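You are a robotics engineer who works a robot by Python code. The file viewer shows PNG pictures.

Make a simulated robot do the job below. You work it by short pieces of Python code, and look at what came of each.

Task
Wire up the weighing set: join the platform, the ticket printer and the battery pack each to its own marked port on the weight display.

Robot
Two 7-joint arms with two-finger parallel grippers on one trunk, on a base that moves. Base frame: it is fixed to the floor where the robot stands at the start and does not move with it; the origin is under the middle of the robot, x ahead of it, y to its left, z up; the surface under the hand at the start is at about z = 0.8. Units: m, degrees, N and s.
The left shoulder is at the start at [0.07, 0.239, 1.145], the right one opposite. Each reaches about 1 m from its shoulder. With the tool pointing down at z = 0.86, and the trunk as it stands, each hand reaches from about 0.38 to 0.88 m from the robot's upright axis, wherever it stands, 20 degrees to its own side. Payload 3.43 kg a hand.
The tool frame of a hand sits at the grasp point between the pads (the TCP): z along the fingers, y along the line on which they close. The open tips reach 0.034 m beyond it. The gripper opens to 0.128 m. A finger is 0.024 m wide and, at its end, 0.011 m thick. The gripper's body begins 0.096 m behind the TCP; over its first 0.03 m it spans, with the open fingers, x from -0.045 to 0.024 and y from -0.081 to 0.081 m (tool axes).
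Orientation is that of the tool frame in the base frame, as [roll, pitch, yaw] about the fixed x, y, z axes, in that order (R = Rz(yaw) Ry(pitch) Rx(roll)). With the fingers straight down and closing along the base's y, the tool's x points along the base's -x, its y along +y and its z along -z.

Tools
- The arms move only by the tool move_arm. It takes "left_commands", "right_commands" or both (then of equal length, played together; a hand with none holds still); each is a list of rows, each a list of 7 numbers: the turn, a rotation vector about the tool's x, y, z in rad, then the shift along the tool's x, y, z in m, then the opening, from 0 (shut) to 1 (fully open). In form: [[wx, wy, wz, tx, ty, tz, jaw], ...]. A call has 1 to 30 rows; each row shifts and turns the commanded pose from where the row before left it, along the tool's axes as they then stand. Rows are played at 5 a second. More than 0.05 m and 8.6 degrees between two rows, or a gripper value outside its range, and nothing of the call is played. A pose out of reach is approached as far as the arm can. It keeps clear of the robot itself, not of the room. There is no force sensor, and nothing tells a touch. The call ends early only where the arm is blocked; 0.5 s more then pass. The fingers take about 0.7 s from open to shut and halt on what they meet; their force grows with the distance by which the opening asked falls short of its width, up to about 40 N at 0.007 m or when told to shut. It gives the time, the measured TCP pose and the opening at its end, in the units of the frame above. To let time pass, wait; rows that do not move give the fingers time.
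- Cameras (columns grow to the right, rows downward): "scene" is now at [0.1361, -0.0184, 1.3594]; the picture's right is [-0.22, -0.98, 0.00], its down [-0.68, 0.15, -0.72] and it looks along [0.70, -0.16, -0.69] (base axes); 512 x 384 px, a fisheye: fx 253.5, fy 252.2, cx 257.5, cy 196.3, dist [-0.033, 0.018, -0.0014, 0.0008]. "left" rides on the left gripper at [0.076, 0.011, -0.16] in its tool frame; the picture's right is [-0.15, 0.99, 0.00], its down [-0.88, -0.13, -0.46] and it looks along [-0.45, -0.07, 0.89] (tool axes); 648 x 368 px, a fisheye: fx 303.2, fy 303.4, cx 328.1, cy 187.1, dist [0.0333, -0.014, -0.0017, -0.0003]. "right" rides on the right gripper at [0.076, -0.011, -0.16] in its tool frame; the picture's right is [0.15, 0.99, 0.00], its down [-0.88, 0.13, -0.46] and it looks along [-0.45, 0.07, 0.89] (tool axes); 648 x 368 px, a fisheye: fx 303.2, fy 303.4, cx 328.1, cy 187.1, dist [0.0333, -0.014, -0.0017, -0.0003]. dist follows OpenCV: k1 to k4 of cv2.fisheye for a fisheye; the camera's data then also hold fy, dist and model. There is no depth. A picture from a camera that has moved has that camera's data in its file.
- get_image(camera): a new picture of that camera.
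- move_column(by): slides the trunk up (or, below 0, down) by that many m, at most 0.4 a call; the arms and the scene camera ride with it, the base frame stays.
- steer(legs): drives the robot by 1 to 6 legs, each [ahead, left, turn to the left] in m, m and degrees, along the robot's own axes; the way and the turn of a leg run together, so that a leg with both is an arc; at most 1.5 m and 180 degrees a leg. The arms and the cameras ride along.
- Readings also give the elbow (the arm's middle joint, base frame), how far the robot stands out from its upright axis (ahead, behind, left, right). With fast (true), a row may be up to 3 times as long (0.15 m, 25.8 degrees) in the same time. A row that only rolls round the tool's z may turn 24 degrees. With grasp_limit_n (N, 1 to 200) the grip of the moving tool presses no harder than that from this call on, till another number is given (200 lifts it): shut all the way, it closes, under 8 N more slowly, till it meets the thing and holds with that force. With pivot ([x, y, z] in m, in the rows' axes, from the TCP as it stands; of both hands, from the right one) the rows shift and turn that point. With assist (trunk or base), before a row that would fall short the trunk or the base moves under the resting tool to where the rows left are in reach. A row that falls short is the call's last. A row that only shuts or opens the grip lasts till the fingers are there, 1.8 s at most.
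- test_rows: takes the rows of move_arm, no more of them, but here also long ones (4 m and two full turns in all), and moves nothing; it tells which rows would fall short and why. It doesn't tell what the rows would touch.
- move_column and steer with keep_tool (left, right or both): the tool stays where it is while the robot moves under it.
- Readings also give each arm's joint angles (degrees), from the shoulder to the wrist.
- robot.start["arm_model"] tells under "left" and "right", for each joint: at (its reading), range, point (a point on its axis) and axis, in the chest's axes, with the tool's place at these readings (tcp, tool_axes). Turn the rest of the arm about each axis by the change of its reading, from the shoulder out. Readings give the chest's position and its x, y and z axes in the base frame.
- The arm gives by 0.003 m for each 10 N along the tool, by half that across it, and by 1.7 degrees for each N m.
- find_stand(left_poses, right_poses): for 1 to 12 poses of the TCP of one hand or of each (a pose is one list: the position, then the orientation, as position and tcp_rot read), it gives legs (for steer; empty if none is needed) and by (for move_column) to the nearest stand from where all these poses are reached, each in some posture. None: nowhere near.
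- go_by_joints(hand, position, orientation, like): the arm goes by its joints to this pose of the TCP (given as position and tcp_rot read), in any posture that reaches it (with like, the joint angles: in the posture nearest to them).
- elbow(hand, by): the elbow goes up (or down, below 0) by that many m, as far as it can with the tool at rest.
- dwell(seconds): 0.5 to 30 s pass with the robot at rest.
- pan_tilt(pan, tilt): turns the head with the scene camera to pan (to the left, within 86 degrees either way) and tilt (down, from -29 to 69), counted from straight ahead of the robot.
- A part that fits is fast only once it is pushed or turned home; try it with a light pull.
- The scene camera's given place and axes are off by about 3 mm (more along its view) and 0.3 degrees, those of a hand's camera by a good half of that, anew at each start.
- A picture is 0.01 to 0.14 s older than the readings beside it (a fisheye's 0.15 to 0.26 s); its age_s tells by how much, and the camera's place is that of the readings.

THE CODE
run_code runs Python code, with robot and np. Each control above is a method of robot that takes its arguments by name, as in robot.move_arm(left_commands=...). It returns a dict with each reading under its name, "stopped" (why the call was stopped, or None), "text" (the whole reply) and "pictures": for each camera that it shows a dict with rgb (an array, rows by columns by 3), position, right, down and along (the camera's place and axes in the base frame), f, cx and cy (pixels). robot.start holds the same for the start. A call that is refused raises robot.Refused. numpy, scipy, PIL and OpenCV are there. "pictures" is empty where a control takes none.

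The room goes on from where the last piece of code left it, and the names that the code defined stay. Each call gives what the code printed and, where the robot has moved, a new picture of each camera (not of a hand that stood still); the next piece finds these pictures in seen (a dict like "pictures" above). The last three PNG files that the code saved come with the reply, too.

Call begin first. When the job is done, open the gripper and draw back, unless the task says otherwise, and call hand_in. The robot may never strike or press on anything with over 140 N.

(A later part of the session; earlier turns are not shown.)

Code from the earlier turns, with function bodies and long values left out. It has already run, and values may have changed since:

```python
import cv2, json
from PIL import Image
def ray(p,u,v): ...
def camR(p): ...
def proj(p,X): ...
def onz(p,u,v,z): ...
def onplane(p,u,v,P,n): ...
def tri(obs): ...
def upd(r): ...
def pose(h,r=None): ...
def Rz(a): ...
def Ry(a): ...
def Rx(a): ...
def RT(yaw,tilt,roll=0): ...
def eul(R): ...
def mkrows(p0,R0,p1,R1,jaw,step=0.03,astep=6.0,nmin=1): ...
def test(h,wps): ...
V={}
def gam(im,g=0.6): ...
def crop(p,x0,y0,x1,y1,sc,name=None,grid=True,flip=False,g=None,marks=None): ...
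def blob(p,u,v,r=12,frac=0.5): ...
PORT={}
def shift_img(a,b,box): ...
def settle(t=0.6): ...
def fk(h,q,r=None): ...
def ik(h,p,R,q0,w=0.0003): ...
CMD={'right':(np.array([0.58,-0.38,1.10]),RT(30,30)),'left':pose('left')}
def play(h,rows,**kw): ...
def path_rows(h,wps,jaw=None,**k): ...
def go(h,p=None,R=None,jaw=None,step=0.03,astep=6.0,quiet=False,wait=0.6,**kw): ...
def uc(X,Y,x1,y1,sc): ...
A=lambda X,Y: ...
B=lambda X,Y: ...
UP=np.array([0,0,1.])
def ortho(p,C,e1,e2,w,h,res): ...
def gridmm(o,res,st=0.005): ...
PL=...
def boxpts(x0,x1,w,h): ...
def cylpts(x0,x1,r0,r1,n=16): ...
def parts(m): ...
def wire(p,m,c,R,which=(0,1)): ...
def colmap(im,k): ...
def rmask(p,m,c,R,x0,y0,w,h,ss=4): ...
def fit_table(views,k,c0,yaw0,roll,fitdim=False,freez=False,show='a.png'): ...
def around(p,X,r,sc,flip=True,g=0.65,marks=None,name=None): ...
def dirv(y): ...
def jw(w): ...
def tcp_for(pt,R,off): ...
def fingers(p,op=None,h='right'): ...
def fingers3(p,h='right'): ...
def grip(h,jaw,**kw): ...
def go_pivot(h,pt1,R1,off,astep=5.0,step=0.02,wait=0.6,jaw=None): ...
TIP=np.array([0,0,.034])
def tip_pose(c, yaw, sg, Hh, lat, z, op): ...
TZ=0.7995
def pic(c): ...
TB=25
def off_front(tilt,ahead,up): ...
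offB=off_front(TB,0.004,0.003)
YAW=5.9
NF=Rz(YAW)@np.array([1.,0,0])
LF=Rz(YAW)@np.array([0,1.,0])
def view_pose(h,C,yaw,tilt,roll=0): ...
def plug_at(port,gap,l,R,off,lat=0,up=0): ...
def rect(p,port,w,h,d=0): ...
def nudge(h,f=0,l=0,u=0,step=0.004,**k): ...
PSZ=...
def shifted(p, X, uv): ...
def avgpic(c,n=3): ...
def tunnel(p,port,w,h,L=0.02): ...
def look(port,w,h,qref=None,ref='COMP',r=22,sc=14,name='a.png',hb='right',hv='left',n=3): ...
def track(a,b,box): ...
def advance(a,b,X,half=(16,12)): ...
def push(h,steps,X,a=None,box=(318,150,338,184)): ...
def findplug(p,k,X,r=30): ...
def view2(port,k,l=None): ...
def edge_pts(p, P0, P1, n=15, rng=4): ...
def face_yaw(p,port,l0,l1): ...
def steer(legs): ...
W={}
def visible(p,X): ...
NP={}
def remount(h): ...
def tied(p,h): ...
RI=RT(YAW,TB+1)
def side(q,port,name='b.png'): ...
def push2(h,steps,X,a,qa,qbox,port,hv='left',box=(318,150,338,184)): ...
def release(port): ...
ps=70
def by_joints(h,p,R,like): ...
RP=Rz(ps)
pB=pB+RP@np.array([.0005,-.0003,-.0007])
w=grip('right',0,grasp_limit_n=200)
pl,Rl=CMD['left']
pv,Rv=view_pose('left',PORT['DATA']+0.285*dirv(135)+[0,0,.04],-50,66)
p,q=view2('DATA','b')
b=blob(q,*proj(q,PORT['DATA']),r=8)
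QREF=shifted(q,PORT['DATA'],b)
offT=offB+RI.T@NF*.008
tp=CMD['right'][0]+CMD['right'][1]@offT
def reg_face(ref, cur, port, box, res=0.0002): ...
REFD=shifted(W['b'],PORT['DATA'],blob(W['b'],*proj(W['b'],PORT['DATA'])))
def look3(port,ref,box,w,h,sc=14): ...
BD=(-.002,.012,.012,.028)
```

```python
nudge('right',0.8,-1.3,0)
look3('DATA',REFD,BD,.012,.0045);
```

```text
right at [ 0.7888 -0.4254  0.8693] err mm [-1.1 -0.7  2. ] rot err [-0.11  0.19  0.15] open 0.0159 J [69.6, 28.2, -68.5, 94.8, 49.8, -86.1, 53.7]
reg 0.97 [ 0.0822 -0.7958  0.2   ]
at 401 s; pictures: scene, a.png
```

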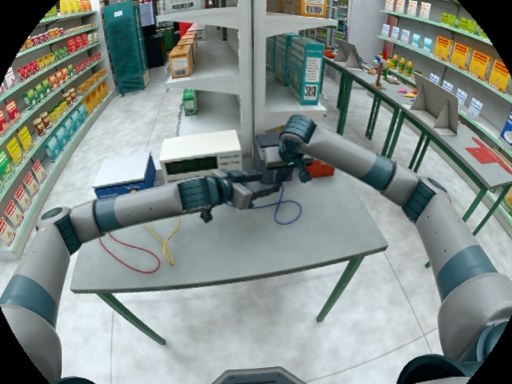

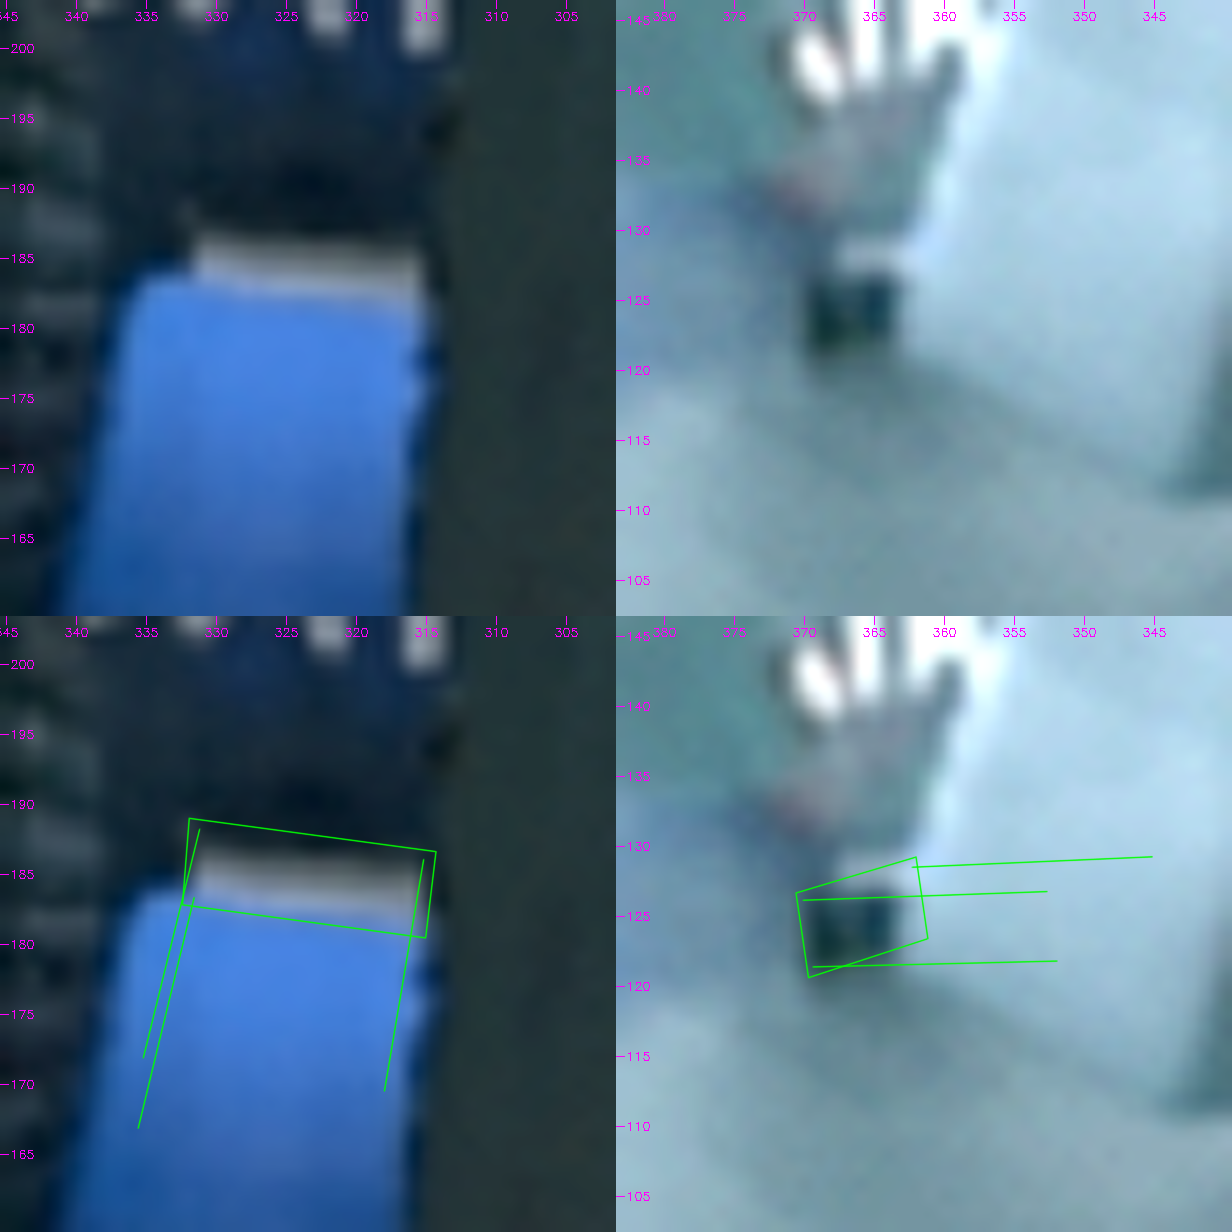

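```python
XP=PORT['OUT']+UP*0.008
a0=avgpic('right'); q0=avgpic('left'); QB=(324,104,346,118)
push2('right',[(2,.2,-.2),2,2,1.5,1.5],XP,a0,q0,QB,'DATA')
look3('DATA',REFD,BD,.012,.0045,sc=10);
```

```text
cmd 2 own fwd,lat [0.11 2.25] side fwd,up [0.13 0.11] lag [-0.5 -1.   1.4] rot [-0.2  0.7  0.1] slip [ 0.27 -0.35]
cmd 4 own fwd,lat [1.2  2.27] side fwd,up [0.31 0.06] lag [-1.9 -1.   1.2] rot [-0.2  0.8  0.3] slip [ 0.25 -0.65]
cmd 6 own fwd,lat [2.3  2.51] side fwd,up [ 0.47 -0.  ] lag [-2.5 -1.   1.1] rot [-0.2  0.9  0.3] slip [ 0.14 -0.56]
cmd 7.5 own fwd,lat [3.79 2.55] side fwd,up [ 0.35 -0.1 ] lag [-3.2 -0.2  0.1] rot [-0.3  1.3  0. ] slip [ 0.2  -0.73]
cmd 9.0 own fwd,lat [4.25 2.76] side fwd,up [ 0.17 -0.11] lag [-3.  -0.6  1.8] rot [-0.2  1.4  0.2] slip [ 0.15 -0.83]
reg 0.96 [ 0.1234 -1.1936  0.6   ]
at 408 s; pictures: scene, right, a.png
```

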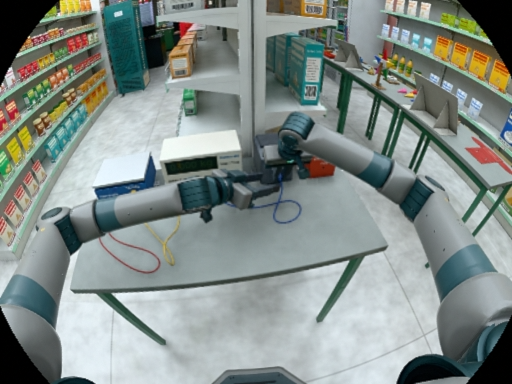

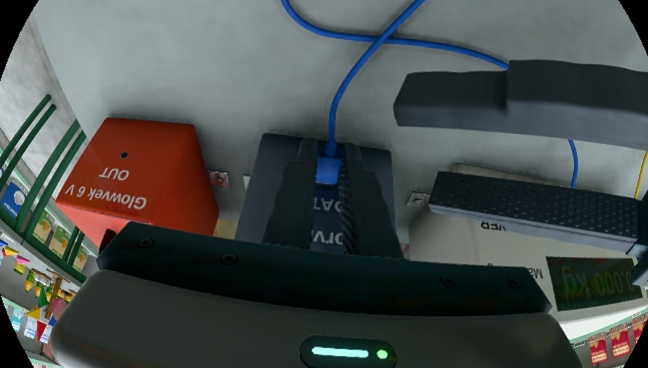

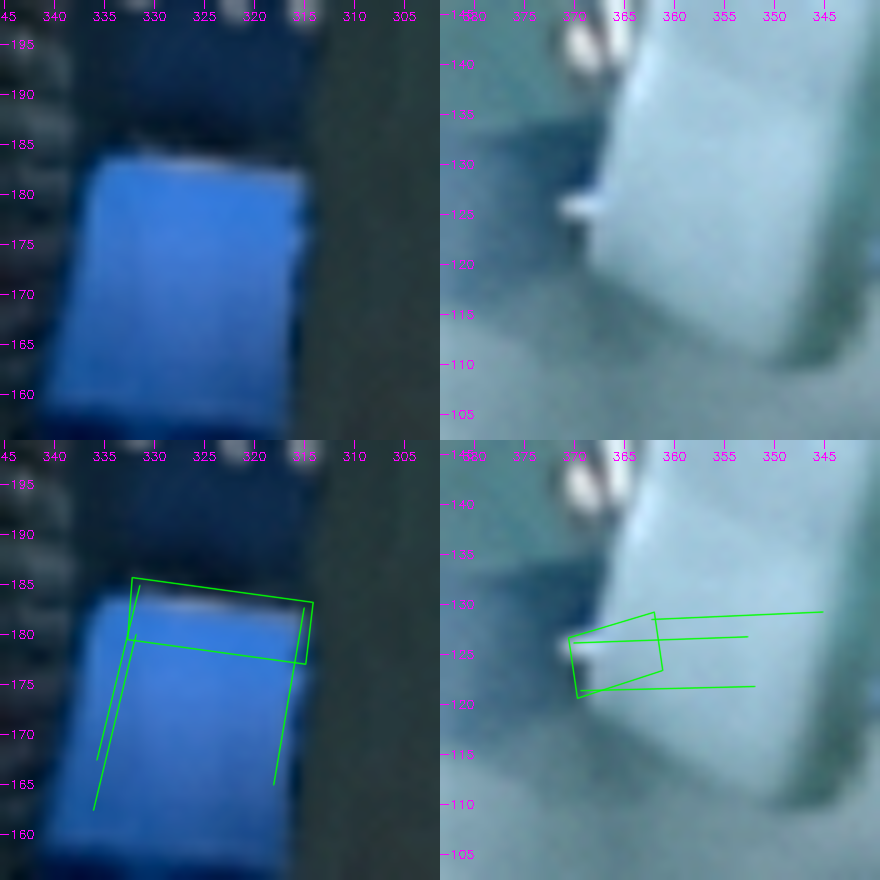

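```python
a0=avgpic('right'); q0=avgpic('left'); QB=(341,112,362,132)
push2('right',[(1.2,0,.3),1.2,1.2,1.2,1.2],XP,a0,q0,QB,'DATA')
look3('DATA',REFD,BD,.012,.0045,sc=10);
```

```text
cmd 1.2 own fwd,lat [ 2.38 -0.27] side fwd,up [2.52 0.58] lag [-1.6 -0.5  0.4] rot [-0.3  1.2  0.2] slip [ 0.34 -0.75]
cmd 2.4 own fwd,lat [ 3.74 -0.35] side fwd,up [3.65 0.98] lag [-1.4 -0.1  0.2] rot [-0.2  1.   0.3] slip [ 0.23 -0.9 ]
cmd 3.5999999999999996 own fwd,lat [ 4.05 -0.41] side fwd,up [4.31 0.48] lag [-2.4  0.   0.3] rot [-0.3  1.2  0.1] slip [ 0.23 -0.94]
cmd 4.8 own fwd,lat [ 4.15 -0.36] side fwd,up [4.39 0.52] lag [-4.6 -0.6  1.2] rot [-0.3  1.4  0.2] slip [ 0.13 -0.9 ]
cmd 6.0 own fwd,lat [ 4.27 -0.3 ] side fwd,up [4.62 0.91] lag [-5.7 -0.6  1.2] rot [-0.3  1.3  0.2] slip [ 0.28 -0.98]
reg 0.95 [-0.0617  0.5968  0.6   ]
at 414 s; pictures: scene, right, a.png
```

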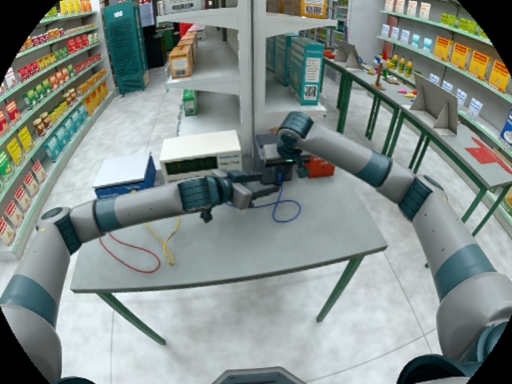

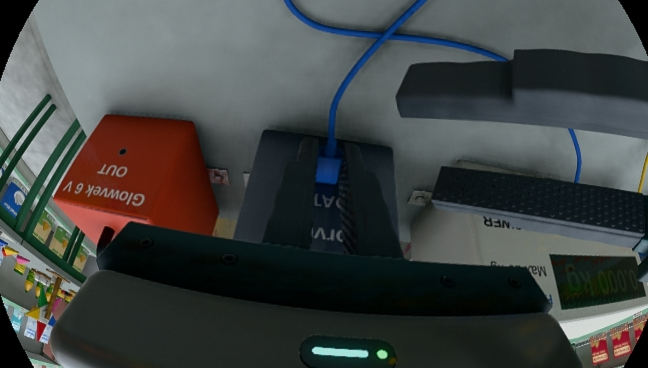

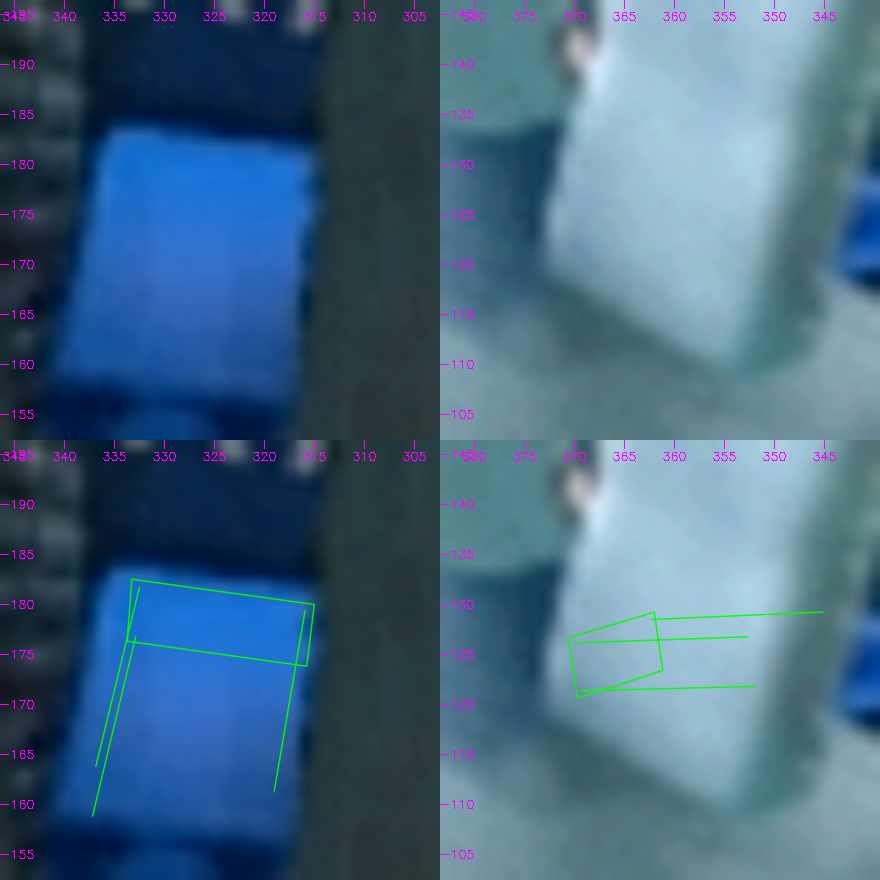

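```python
push2('right',[-5,-2,5,-3],XP,a0,q0,QB,'DATA')
release('DATA')
```

```text
cmd -5 own fwd,lat [ 3.96 -0.4 ] side fwd,up [3.82 0.71] lag [-1.  -0.5  0.9] rot [-0.3  0.9  0. ] slip [ 0.26 -0.95]
cmd -7 own fwd,lat [ 3.76 -0.21] side fwd,up [3.42 0.98] lag [ 0.9 -0.5  0.8] rot [-0.2  0.7  0.1] slip [ 0.22 -0.94]
cmd -2 own fwd,lat [ 4.42 -0.52] side fwd,up [4.58 0.92] lag [-3.8 -0.5  1.3] rot [-0.4  1.4  0.2] slip [ 0.17 -1.04]
cmd -5 own fwd,lat [ 4.1  -0.34] side fwd,up [3.59 1.08] lag [-1.  -0.6  1. ] rot [-0.3  0.9  0.1] slip [ 0.3  -0.99]
right opening 0.0338
right at [ 0.7715 -0.4271  0.9212] err mm [-0.3 -0.8  0.8] rot err [ 0.27 -0.07  0.24] open 0.0338 J [72.8, 29.5, -66.5, 99.7, 53.1, -91.2, 55.6]
at 425 s; pictures: scene, right, a.png
```

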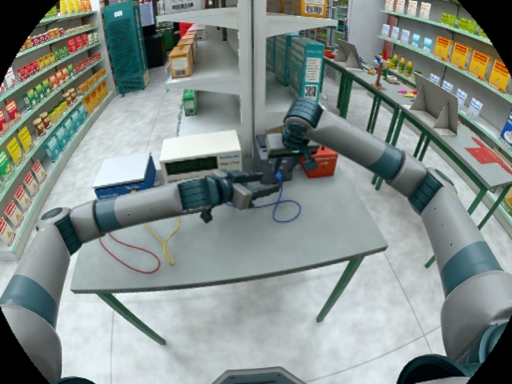

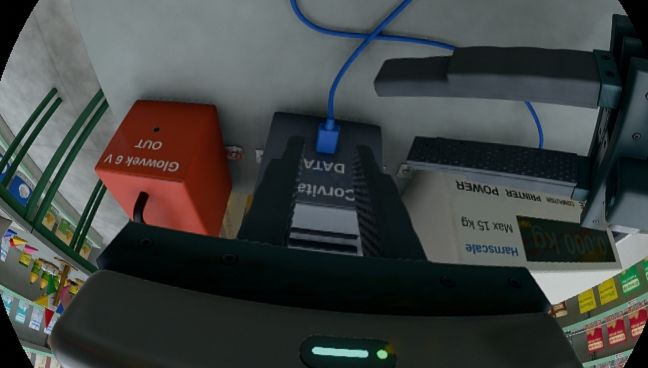

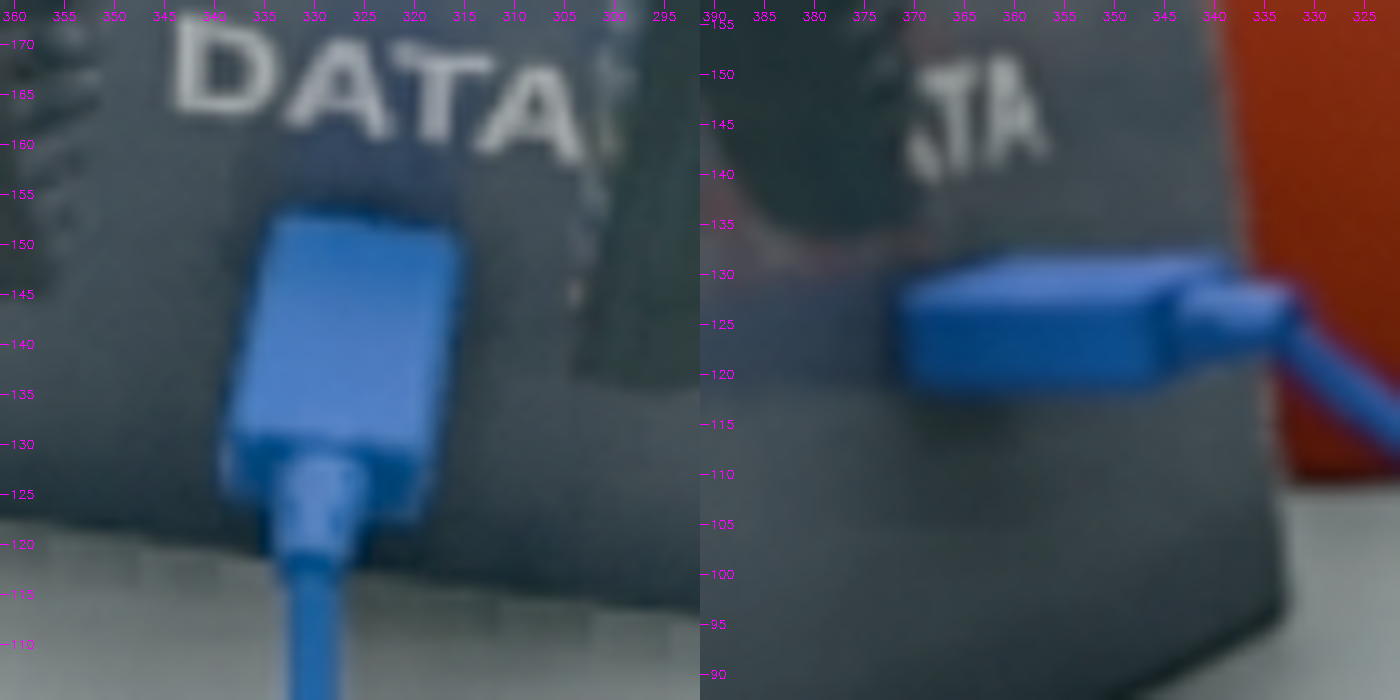

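```python
go('right',(0.72,-0.46,1.0),RT(30,25),wait=0,quiet=True)
go('right',(0.64,-0.47,1.03),RT(70,25),wait=0,quiet=True)
go('left',(0.68,-0.30,0.96),RT(-58,45),wait=0,jaw=jw(0.06),quiet=True)
go('left',(0.64,-0.15,1.0),RT(-75,15),wait=0)
go('left',(0.65,0.15,0.97),RT(-110,5),wait=0)
go('left',(0.665,0.195,0.875),RT(-125,0),jaw=jw(.09))
p=tied(avgpic('left'),'left'); V['red1']=p
crop(p,250,100,420,250,7,'a.png',flip=True,g=.9);
```

```text
left at [ 0.6403 -0.1494  1.0005] err mm [0.3 0.6 0.5] rot err [-0.15  0.16 -0.15] open 0.0607 J [109.8, 40.6, -104.3, 107.0, 107.0, -69.8, -12.1]
left at [0.6511 0.1535 0.9678] err mm [ 1.1  3.5 -2.2] rot err [-0.19  0.07  0.1 ] open 0.0607 J [107.8, 61.1, -106.7, 90.8, 103.4, -87.8, -82.0]
left at [0.6645 0.1954 0.8756] err mm [-0.5  0.4  0.6] rot err [-0.16  0.11  0.1 ] open 0.0896 J [99.2, 61.1, -109.1, 87.0, 95.2, -79.0, -100.6]
at 437 s; pictures: scene, right, left, a.png
```

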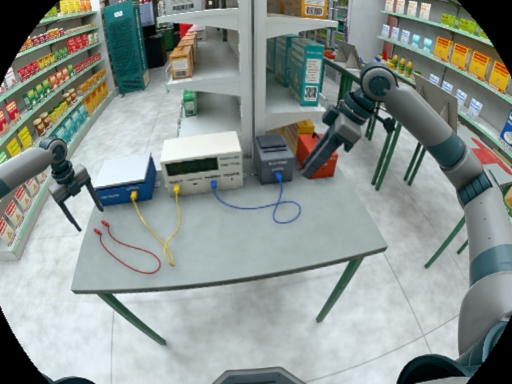

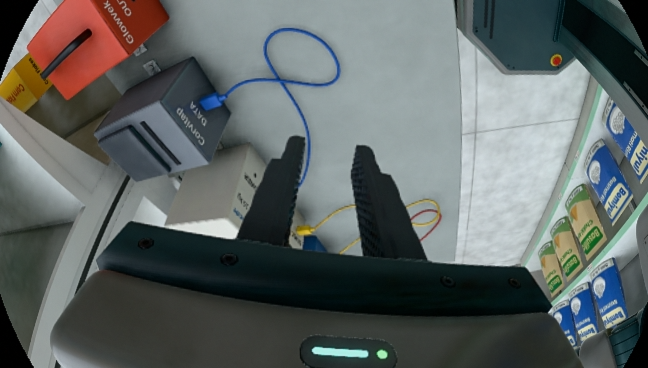

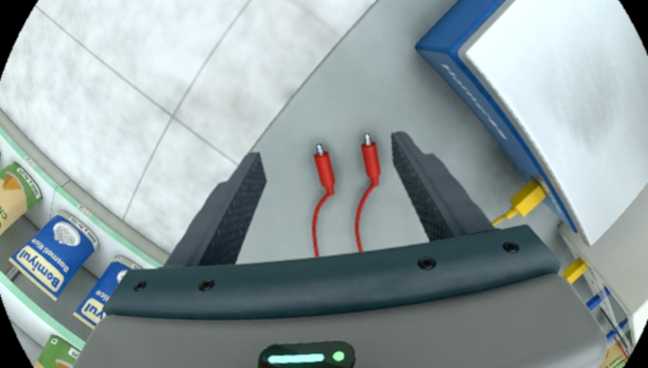

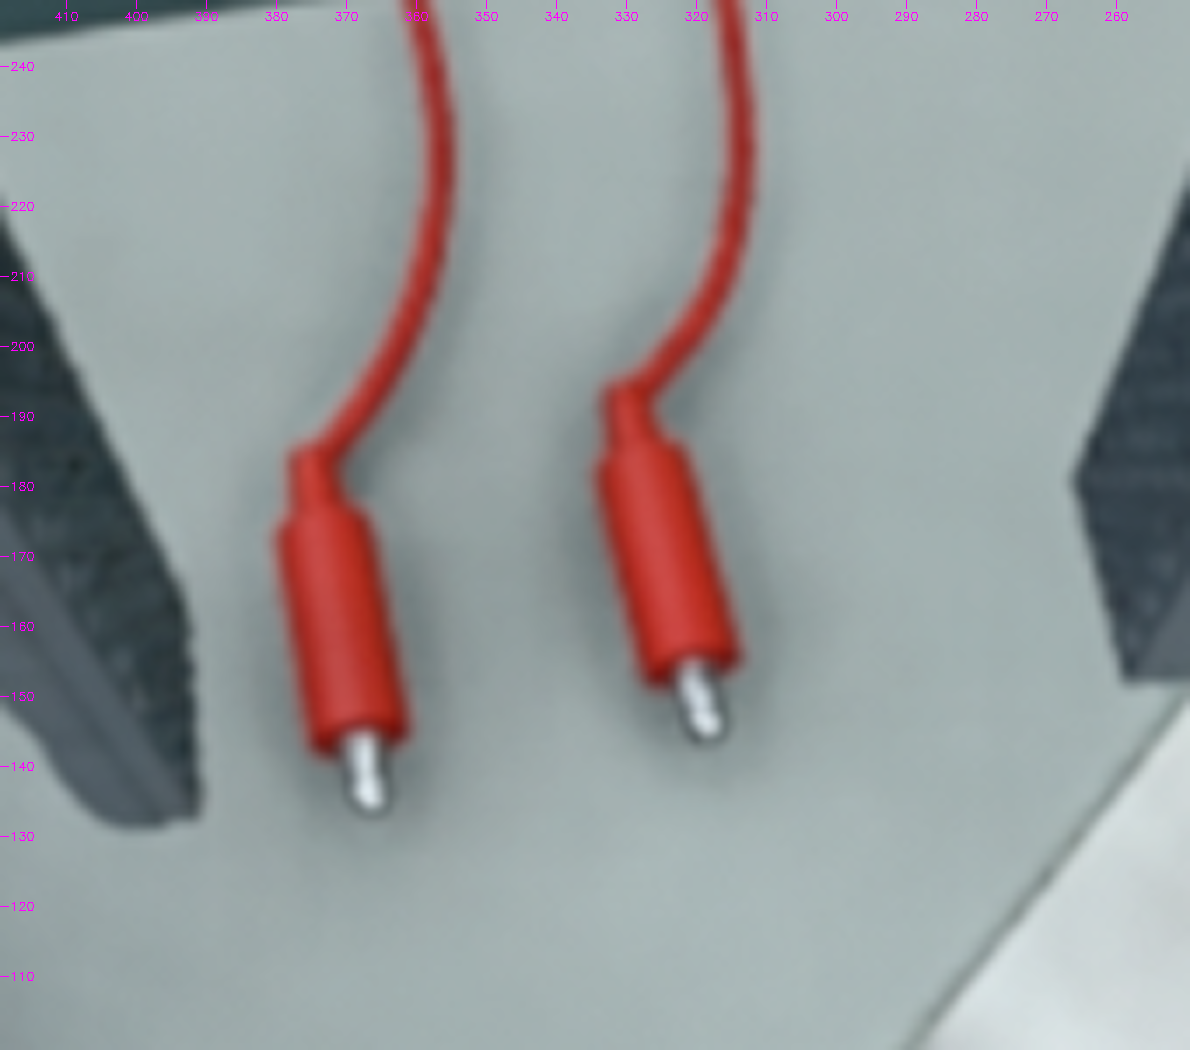

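```python
PL['r'].update(L=.027,W=.0115,H=.0115,l=.0095)
c1=onz(p,368,143,TZ+.0055); c2=onz(p,320.5,154,TZ+.0055)
R1=fit_table([p],'r',c1,58,0,show='b.png'); R2=fit_table([p],'r',c2,58,0,show=None)
psi=R1[1]; F=R1[0].copy()
RA=RT(psi-180,0); tipA=F+0.0138*dirv(psi); tipA[2]=TZ+.0015; pA=tcp_for(tipA,RA,TIP)
HO=np.array([0.68,-0.22,0.94]); ps=65; RA2=RT(ps-180,0,90); offA=np.array([-.014,0,.030])
test('left',[(pA,RA),(pA+[-.01,-.02,.12],RA),(tcp_for(HO+[-.02,.1,.03],RT(ps-180,0,0),offA),RT(ps-180,0,0)),(tcp_for(HO,RT(ps-180,0,45),offA),RT(ps-180,0,45)),(tcp_for(HO,RA2,offA),RA2)])
go('left',pA+[0,0,.035],RA,jaw=jw(.02),wait=0.5,quiet=True)
go('left',pA+[0,0,.012],RA,step=.01)
p=tied(pic('left'),'left')
Rl_=fit_table([p],'r',F,psi,0,show=None); t,R=p['tcp']; print('in tool',R.T@(Rl_[0]-t))
around(p,F,50,8,marks=wire(p,PL['r'],Rl_[0],Rz(Rl_[1]))+fingers(p,h='left'),name='a.png',g=.9);
```

```text
r front centre [0.6869 0.1706 0.8053] yaw 58.6 cost 33.9 
r front centre [0.6532 0.1904 0.8053] yaw 58.6 cost 35.6 
every row is in reach
left at [0.6941 0.1822 0.8481] err mm [-0.  -0.1  1.1] rot err [-0.38 -0.24  0.13] open 0.0199 J [95.0, 56.8, -107.9, 81.5, 95.0, -76.3, -98.0]
r front centre [0.6882 0.1702 0.8053] yaw 58.8 cost 43.5 
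in tool [-0.0132  0.0009  0.0429]
at 441 s; pictures: scene, left, b.png, a.png
```

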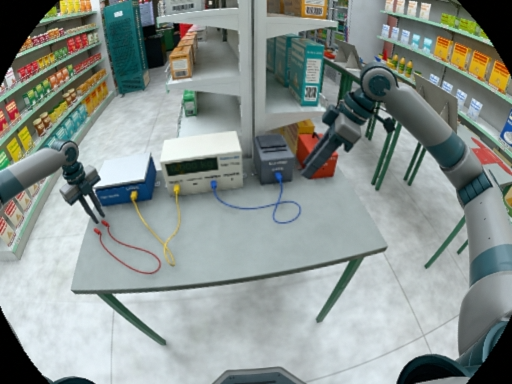

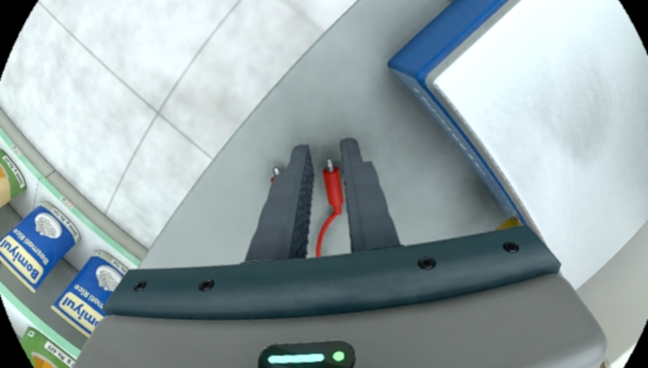

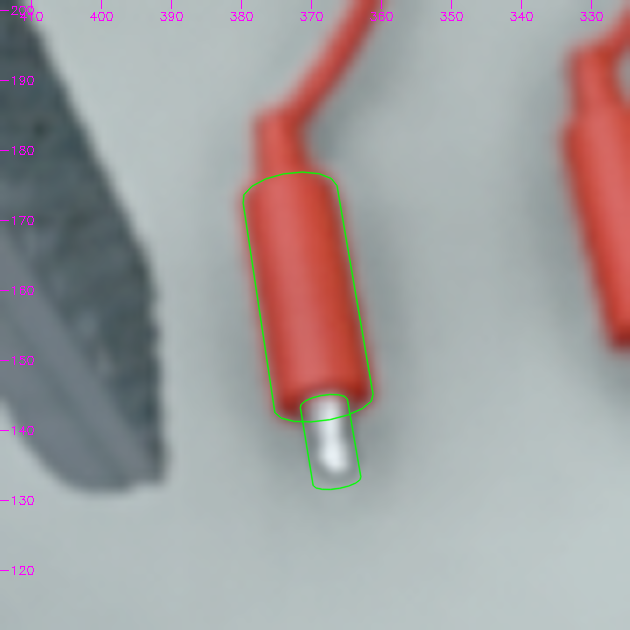

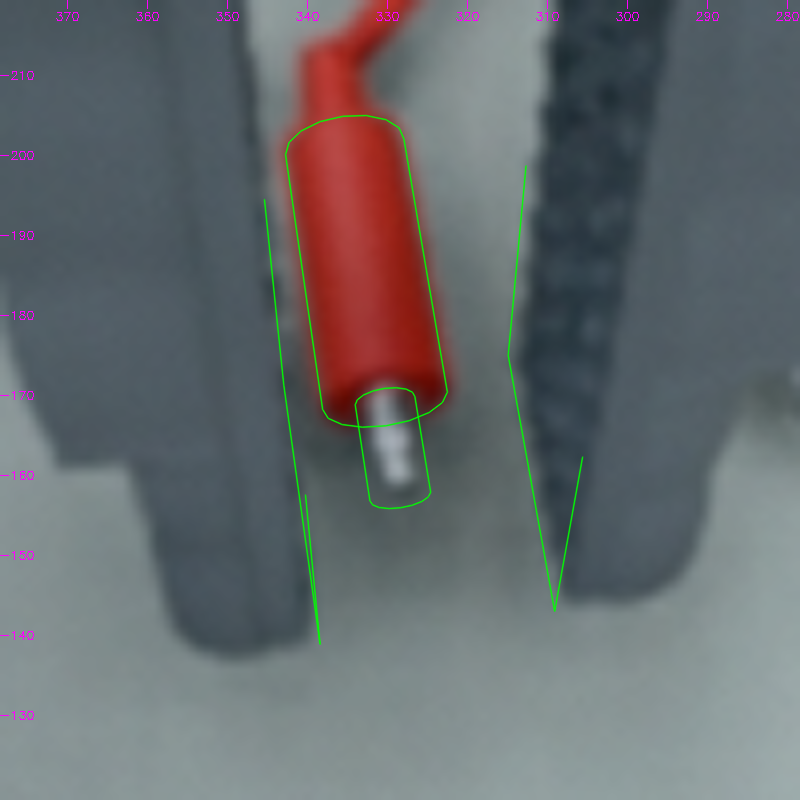

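```python
go('left',pA+dirv(psi)*.0003+RA[:,1]*.0007,RA,step=0.005)
p=tied(pic('left'),'left')
Rl_=fit_table([p],'r',F,psi,0,show=None); t,R=p['tcp']; ft=R.T@(Rl_[0]-t); print('in tool',ft)
assert -.0150<ft[0]<-.0124
w=grip('left',0,grasp_limit_n=30)
assert 0.002<w<0.007
offA=np.array([ft[0],0,ft[2]])
go('left',CMD['left'][0]+[-.003,-.003,.03],step=0.01,wait=0,quiet=True)
go('left',pA+[-.03,-.07,.16],step=0.025,wait=0,quiet=True)
go('left',(0.63,-0.05,1.03),RT(ps-180,0),step=0.025)
```

```text
left at [0.6951 0.182  0.8371] err mm [ 0.2 -0.2  2.1] rot err [-0.38 -0.24  0.03] open 0.0199 J [96.9, 56.2, -111.6, 81.2, 96.5, -74.4, -98.3]
r front centre [0.6882 0.1693 0.8053] yaw 58.7 cost 49.8 
in tool [-0.0144  0.0005  0.0319]
left opening 0.0038
left at [ 0.6312 -0.0515  1.0302] err mm [ 1.2 -1.5  0.2] rot err [-0.32  0.26  0.1 ] open 0.0038 J [114.1, 44.0, -104.2, 103.9, 107.5, -88.5, -57.6]
at 450 s; pictures: scene, left
```

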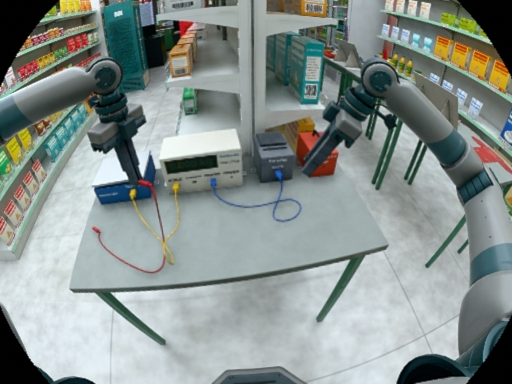

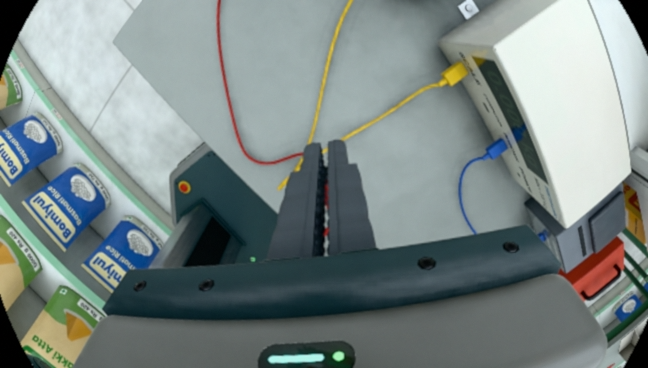

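```python
go_pivot('left',HO+[-.01,.03,.03],RT(ps-180,0,30),offA,astep=6,wait=0)
go_pivot('left',HO,RA2,offA,astep=6)
RB=RT(ps,TB); RP=Rz(ps)
Fp=HO+RP@np.array([.001,.001,0]); pB=tcp_for(Fp,RB,offB)
go('right',pB-RB[:,2]*0.08,RB,jaw=jw(0.032),wait=0,quiet=True)
go('right',pB-RB[:,2]*0.025)
p=tied(pic('right'),'right'); around(p,HO,45,9,marks=wire(p,PL['r'],Fp,RP)+fingers(p),name='a.png');
```

```text
left pivot at [ 0.6707 -0.1895  0.9706] err mm [0.7 0.5 0.6] rot err [ 0.18 -0.08  0.2 ] open 0.0038 J [108.8, 40.9, -103.4, 120.6, 75.7, -65.1, -30.4]
left pivot at [ 0.6796 -0.2207  0.941 ] err mm [-0.4 -0.7  1. ] rot err [-0.18 -0.14  0.1 ] open 0.0038 J [66.4, 47.4, -99.6, 131.9, -35.0, -63.4, 9.8]
right at [ 0.6627 -0.2567  0.9865] err mm [ 0.  -1.9  1.1] rot err [0.17 0.12 0.28] open 0.0325 J [78.9, 19.3, -65.2, 101.9, 77.5, -88.0, 13.0]
at 460 s; pictures: scene, right, left, a.png
```

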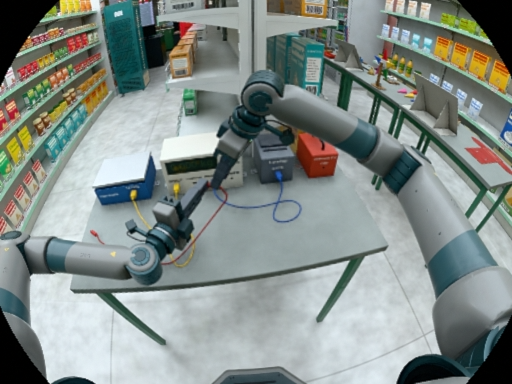

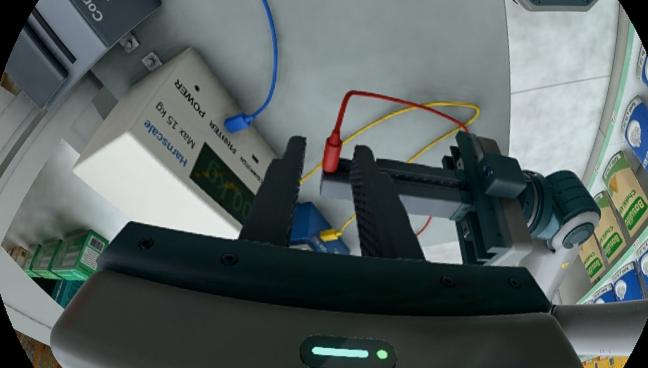

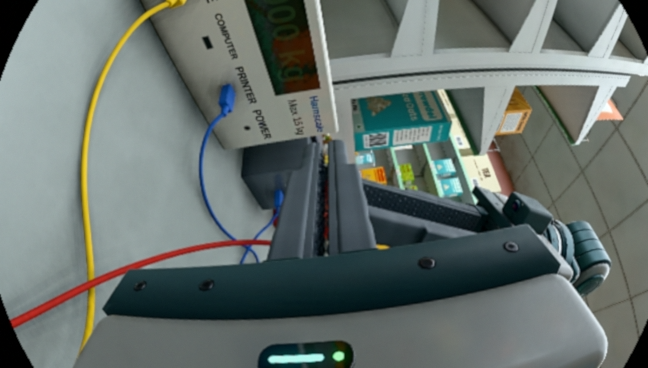

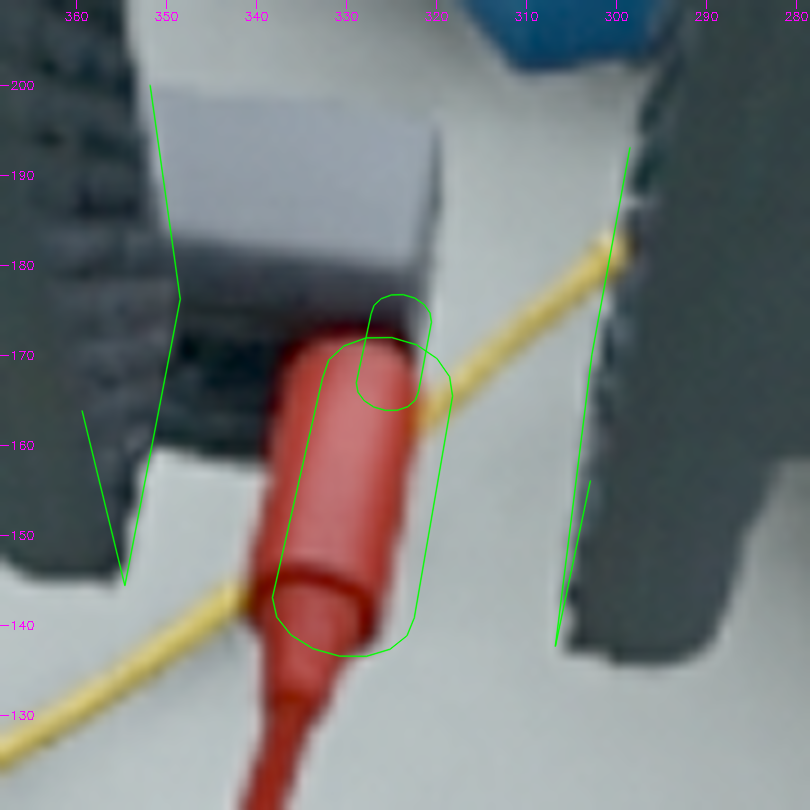

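```python
pB=pB+RP@np.array([.0002,.0027,0])
go('right',pB,step=0.008)
w=grip('right',0,grasp_limit_n=200)
assert 0.008<w<0.014
grip('left',jw(0.03))
pl,Rl=CMD['left']
go('left',pl-Rl[:,2]*0.05+Rz(ps)@np.array([.008,0,0]),step=0.015,wait=0,quiet=True)
pv,Rv=view_pose('left',PORT['POWER']+0.285*dirv(135)+[0,0,.045],-49,66)
test('left',[((0.63,-0.15,0.98),RT(-45,70,45)),(pv+[-.05,.05,.05],Rv),(pv,Rv)])
RI=RT(YAW,TB+2)
go_pivot('right',PORT['POWER']-NF*0.08+UP*0.06,RI,offB,wait=0)
go('right',plug_at('POWER',.02,.0095,RI,offB,up=.001,lat=.001),RI,step=0.015)
go('left',(0.63,-0.15,0.98),RT(-45,70,45),jaw=jw(0.06),wait=0)
go('left',pv+[-.05,.05,.05],Rv,wait=0)
go('left',pv,Rv,step=0.015)
p,q=view2('POWER','r')
b=blob(q,*proj(q,PORT['POWER']),r=7); print(b,proj(q,PORT['POWER'])); QREF=shifted(q,PORT['POWER'],b); side(QREF,'POWER')
```

```text
right at [ 0.6643 -0.244   0.9644] err mm [-0.5 -0.1  1.7] rot err [0.21 0.2  0.23] open 0.0325 J [77.2, 18.1, -66.5, 101.2, 75.2, -86.6, 13.0]
right opening 0.011
left opening 0.03
every row is in reach
right pivot at [ 0.7344 -0.2807  0.9051] err mm [-1.5 -0.1  1.1] rot err [-0.26 -0.13 -0.04] open 0.0109 J [73.9, 14.2, -70.2, 102.5, 50.3, -100.9, 70.9]
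right at [ 0.7552 -0.277   0.8671] err mm [-0.9  0.6  0.4] rot err [-0.26 -0.13  0.06] open 0.0109 J [71.5, 12.6, -73.3, 91.1, 46.6, -91.4, 65.2]
left at [ 0.6296 -0.1492  0.9798] err mm [-0.4  0.8 -0.2] rot err [-0.07 -0.04  0.02] open 0.0598 J [72.6, 59.0, -90.7, 140.7, -2.5, -52.0, 35.9]
left at [ 0.6703 -0.1634  0.9444] err mm [-0.6 -1.6  1.4] rot err [-0.12 -0.16 -0.11] open 0.0598 J [78.2, 58.5, -93.1, 123.7, 34.8, -22.9, 47.1]
left at [ 0.7203 -0.2117  0.8937] err mm [-0.6  0.1  0.7] rot err [-0.1  -0.04  0.21] open 0.0598 J [71.5, 48.2, -90.0, 112.8, 29.7, -22.6, 47.9]
(np.float64(359.82146294513956), np.float64(118.76804619826757)) [358.9196 118.0196]
at 478 s; pictures: scene, right, left, a.png, b.png
```

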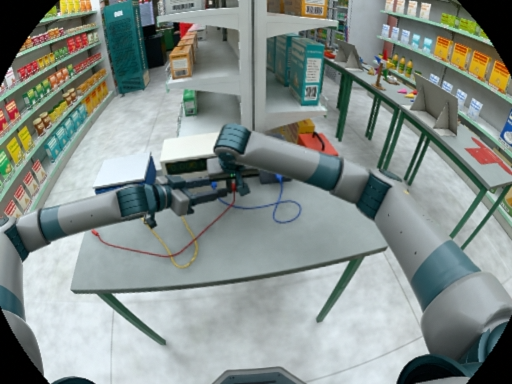

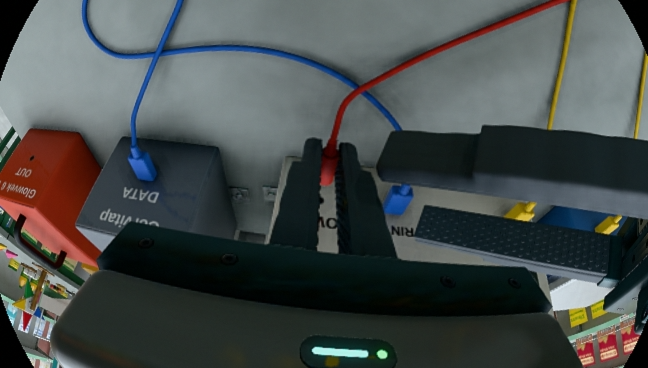

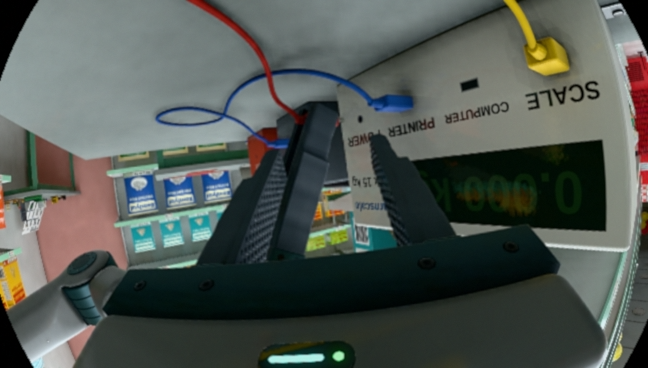

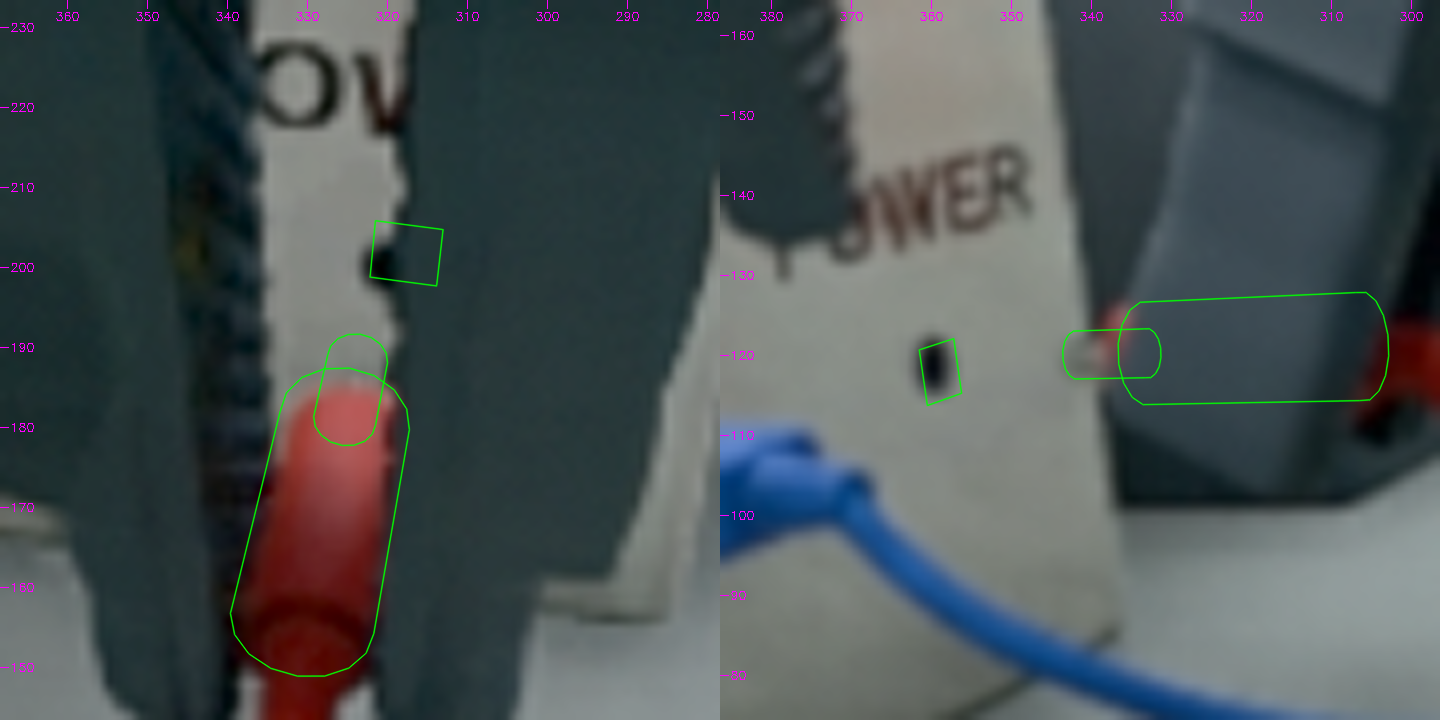

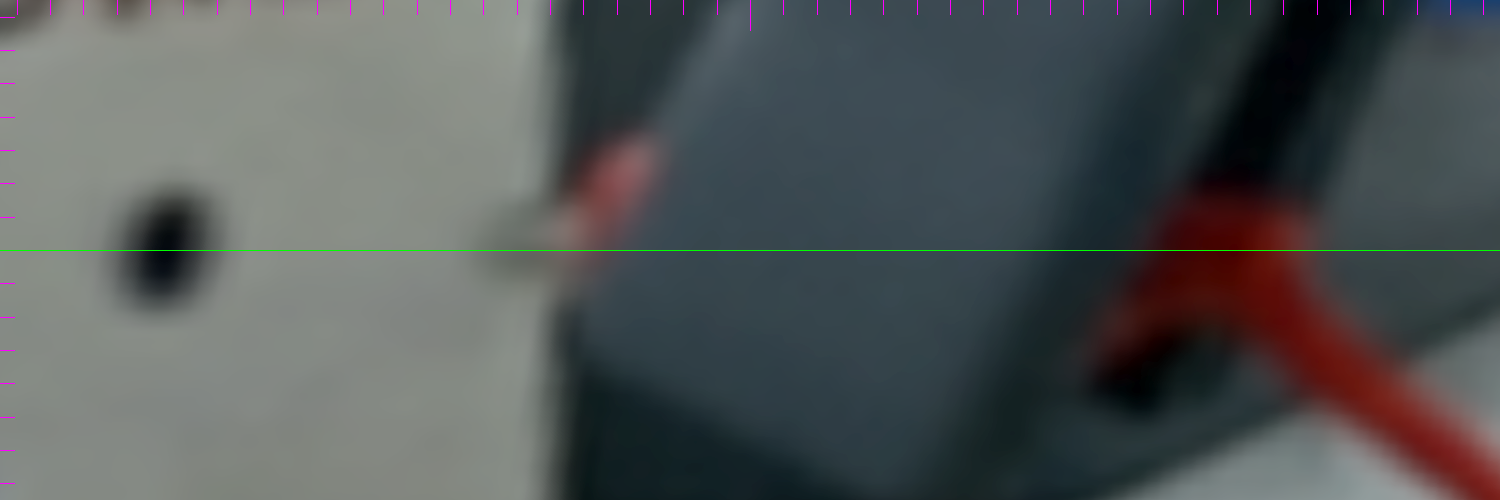

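```python
nudge('right',16.5,-1.0,0)
REFP=shifted(W['d'],PORT['POWER'],blob(W['d'],*proj(W['d'],PORT['POWER'])))
Image.fromarray(gridmm(gam(ortho(REFP,PORT['POWER']+UP*.01,-LF,-UP,.06,.04,.0001)),.0001)).save('b.png')
def tunnel(p,port,w,h,L=0.02):
    P=PORT[port]
    if port in('POWER','OUT'):
        v=P-p['position']; e=np.cross(NF,v); e/=np.linalg.norm(e)
        return [proj(p,np.array([P+e*a-NF*d for d in(0,L)])) for a in(-w/2,w/2)]+[proj(p,np.array([P+e*a-NF*d for d in(.012,.04)])) for a in(-.0055,.0055)]
    return [proj(p,np.array([P+a*LF*w/2+b*UP*h/2-NF*d for d in(0,L)])) for a,b in[(1,-1),(1,1),(-1,1)]]
_rect=rect
def rect(p,port,w,h,d=0):
    if port in('POWER','OUT'):
        a=np.linspace(0,2*np.pi,25); return proj(p,PORT[port]+np.outer(np.cos(a),LF)*w/2+np.outer(np.sin(a),UP)*h/2)
    return _rect(p,port,w,h,d)
BP=(-.001,.009,.012,.028)
look3('POWER',REFP,BP,.0055,.0055);
```

```text
right at [ 0.7716 -0.2769  0.8683] err mm [-1.1 -0.   1.6] rot err [-0.09 -0.01  0.15] open 0.0109 J [72.0, 11.7, -73.0, 87.4, 46.7, -89.8, 62.9]
reg 0.96 [-0.0617  0.5968  0.    ]
at 480 s; pictures: scene, right, b.png, a.png
```

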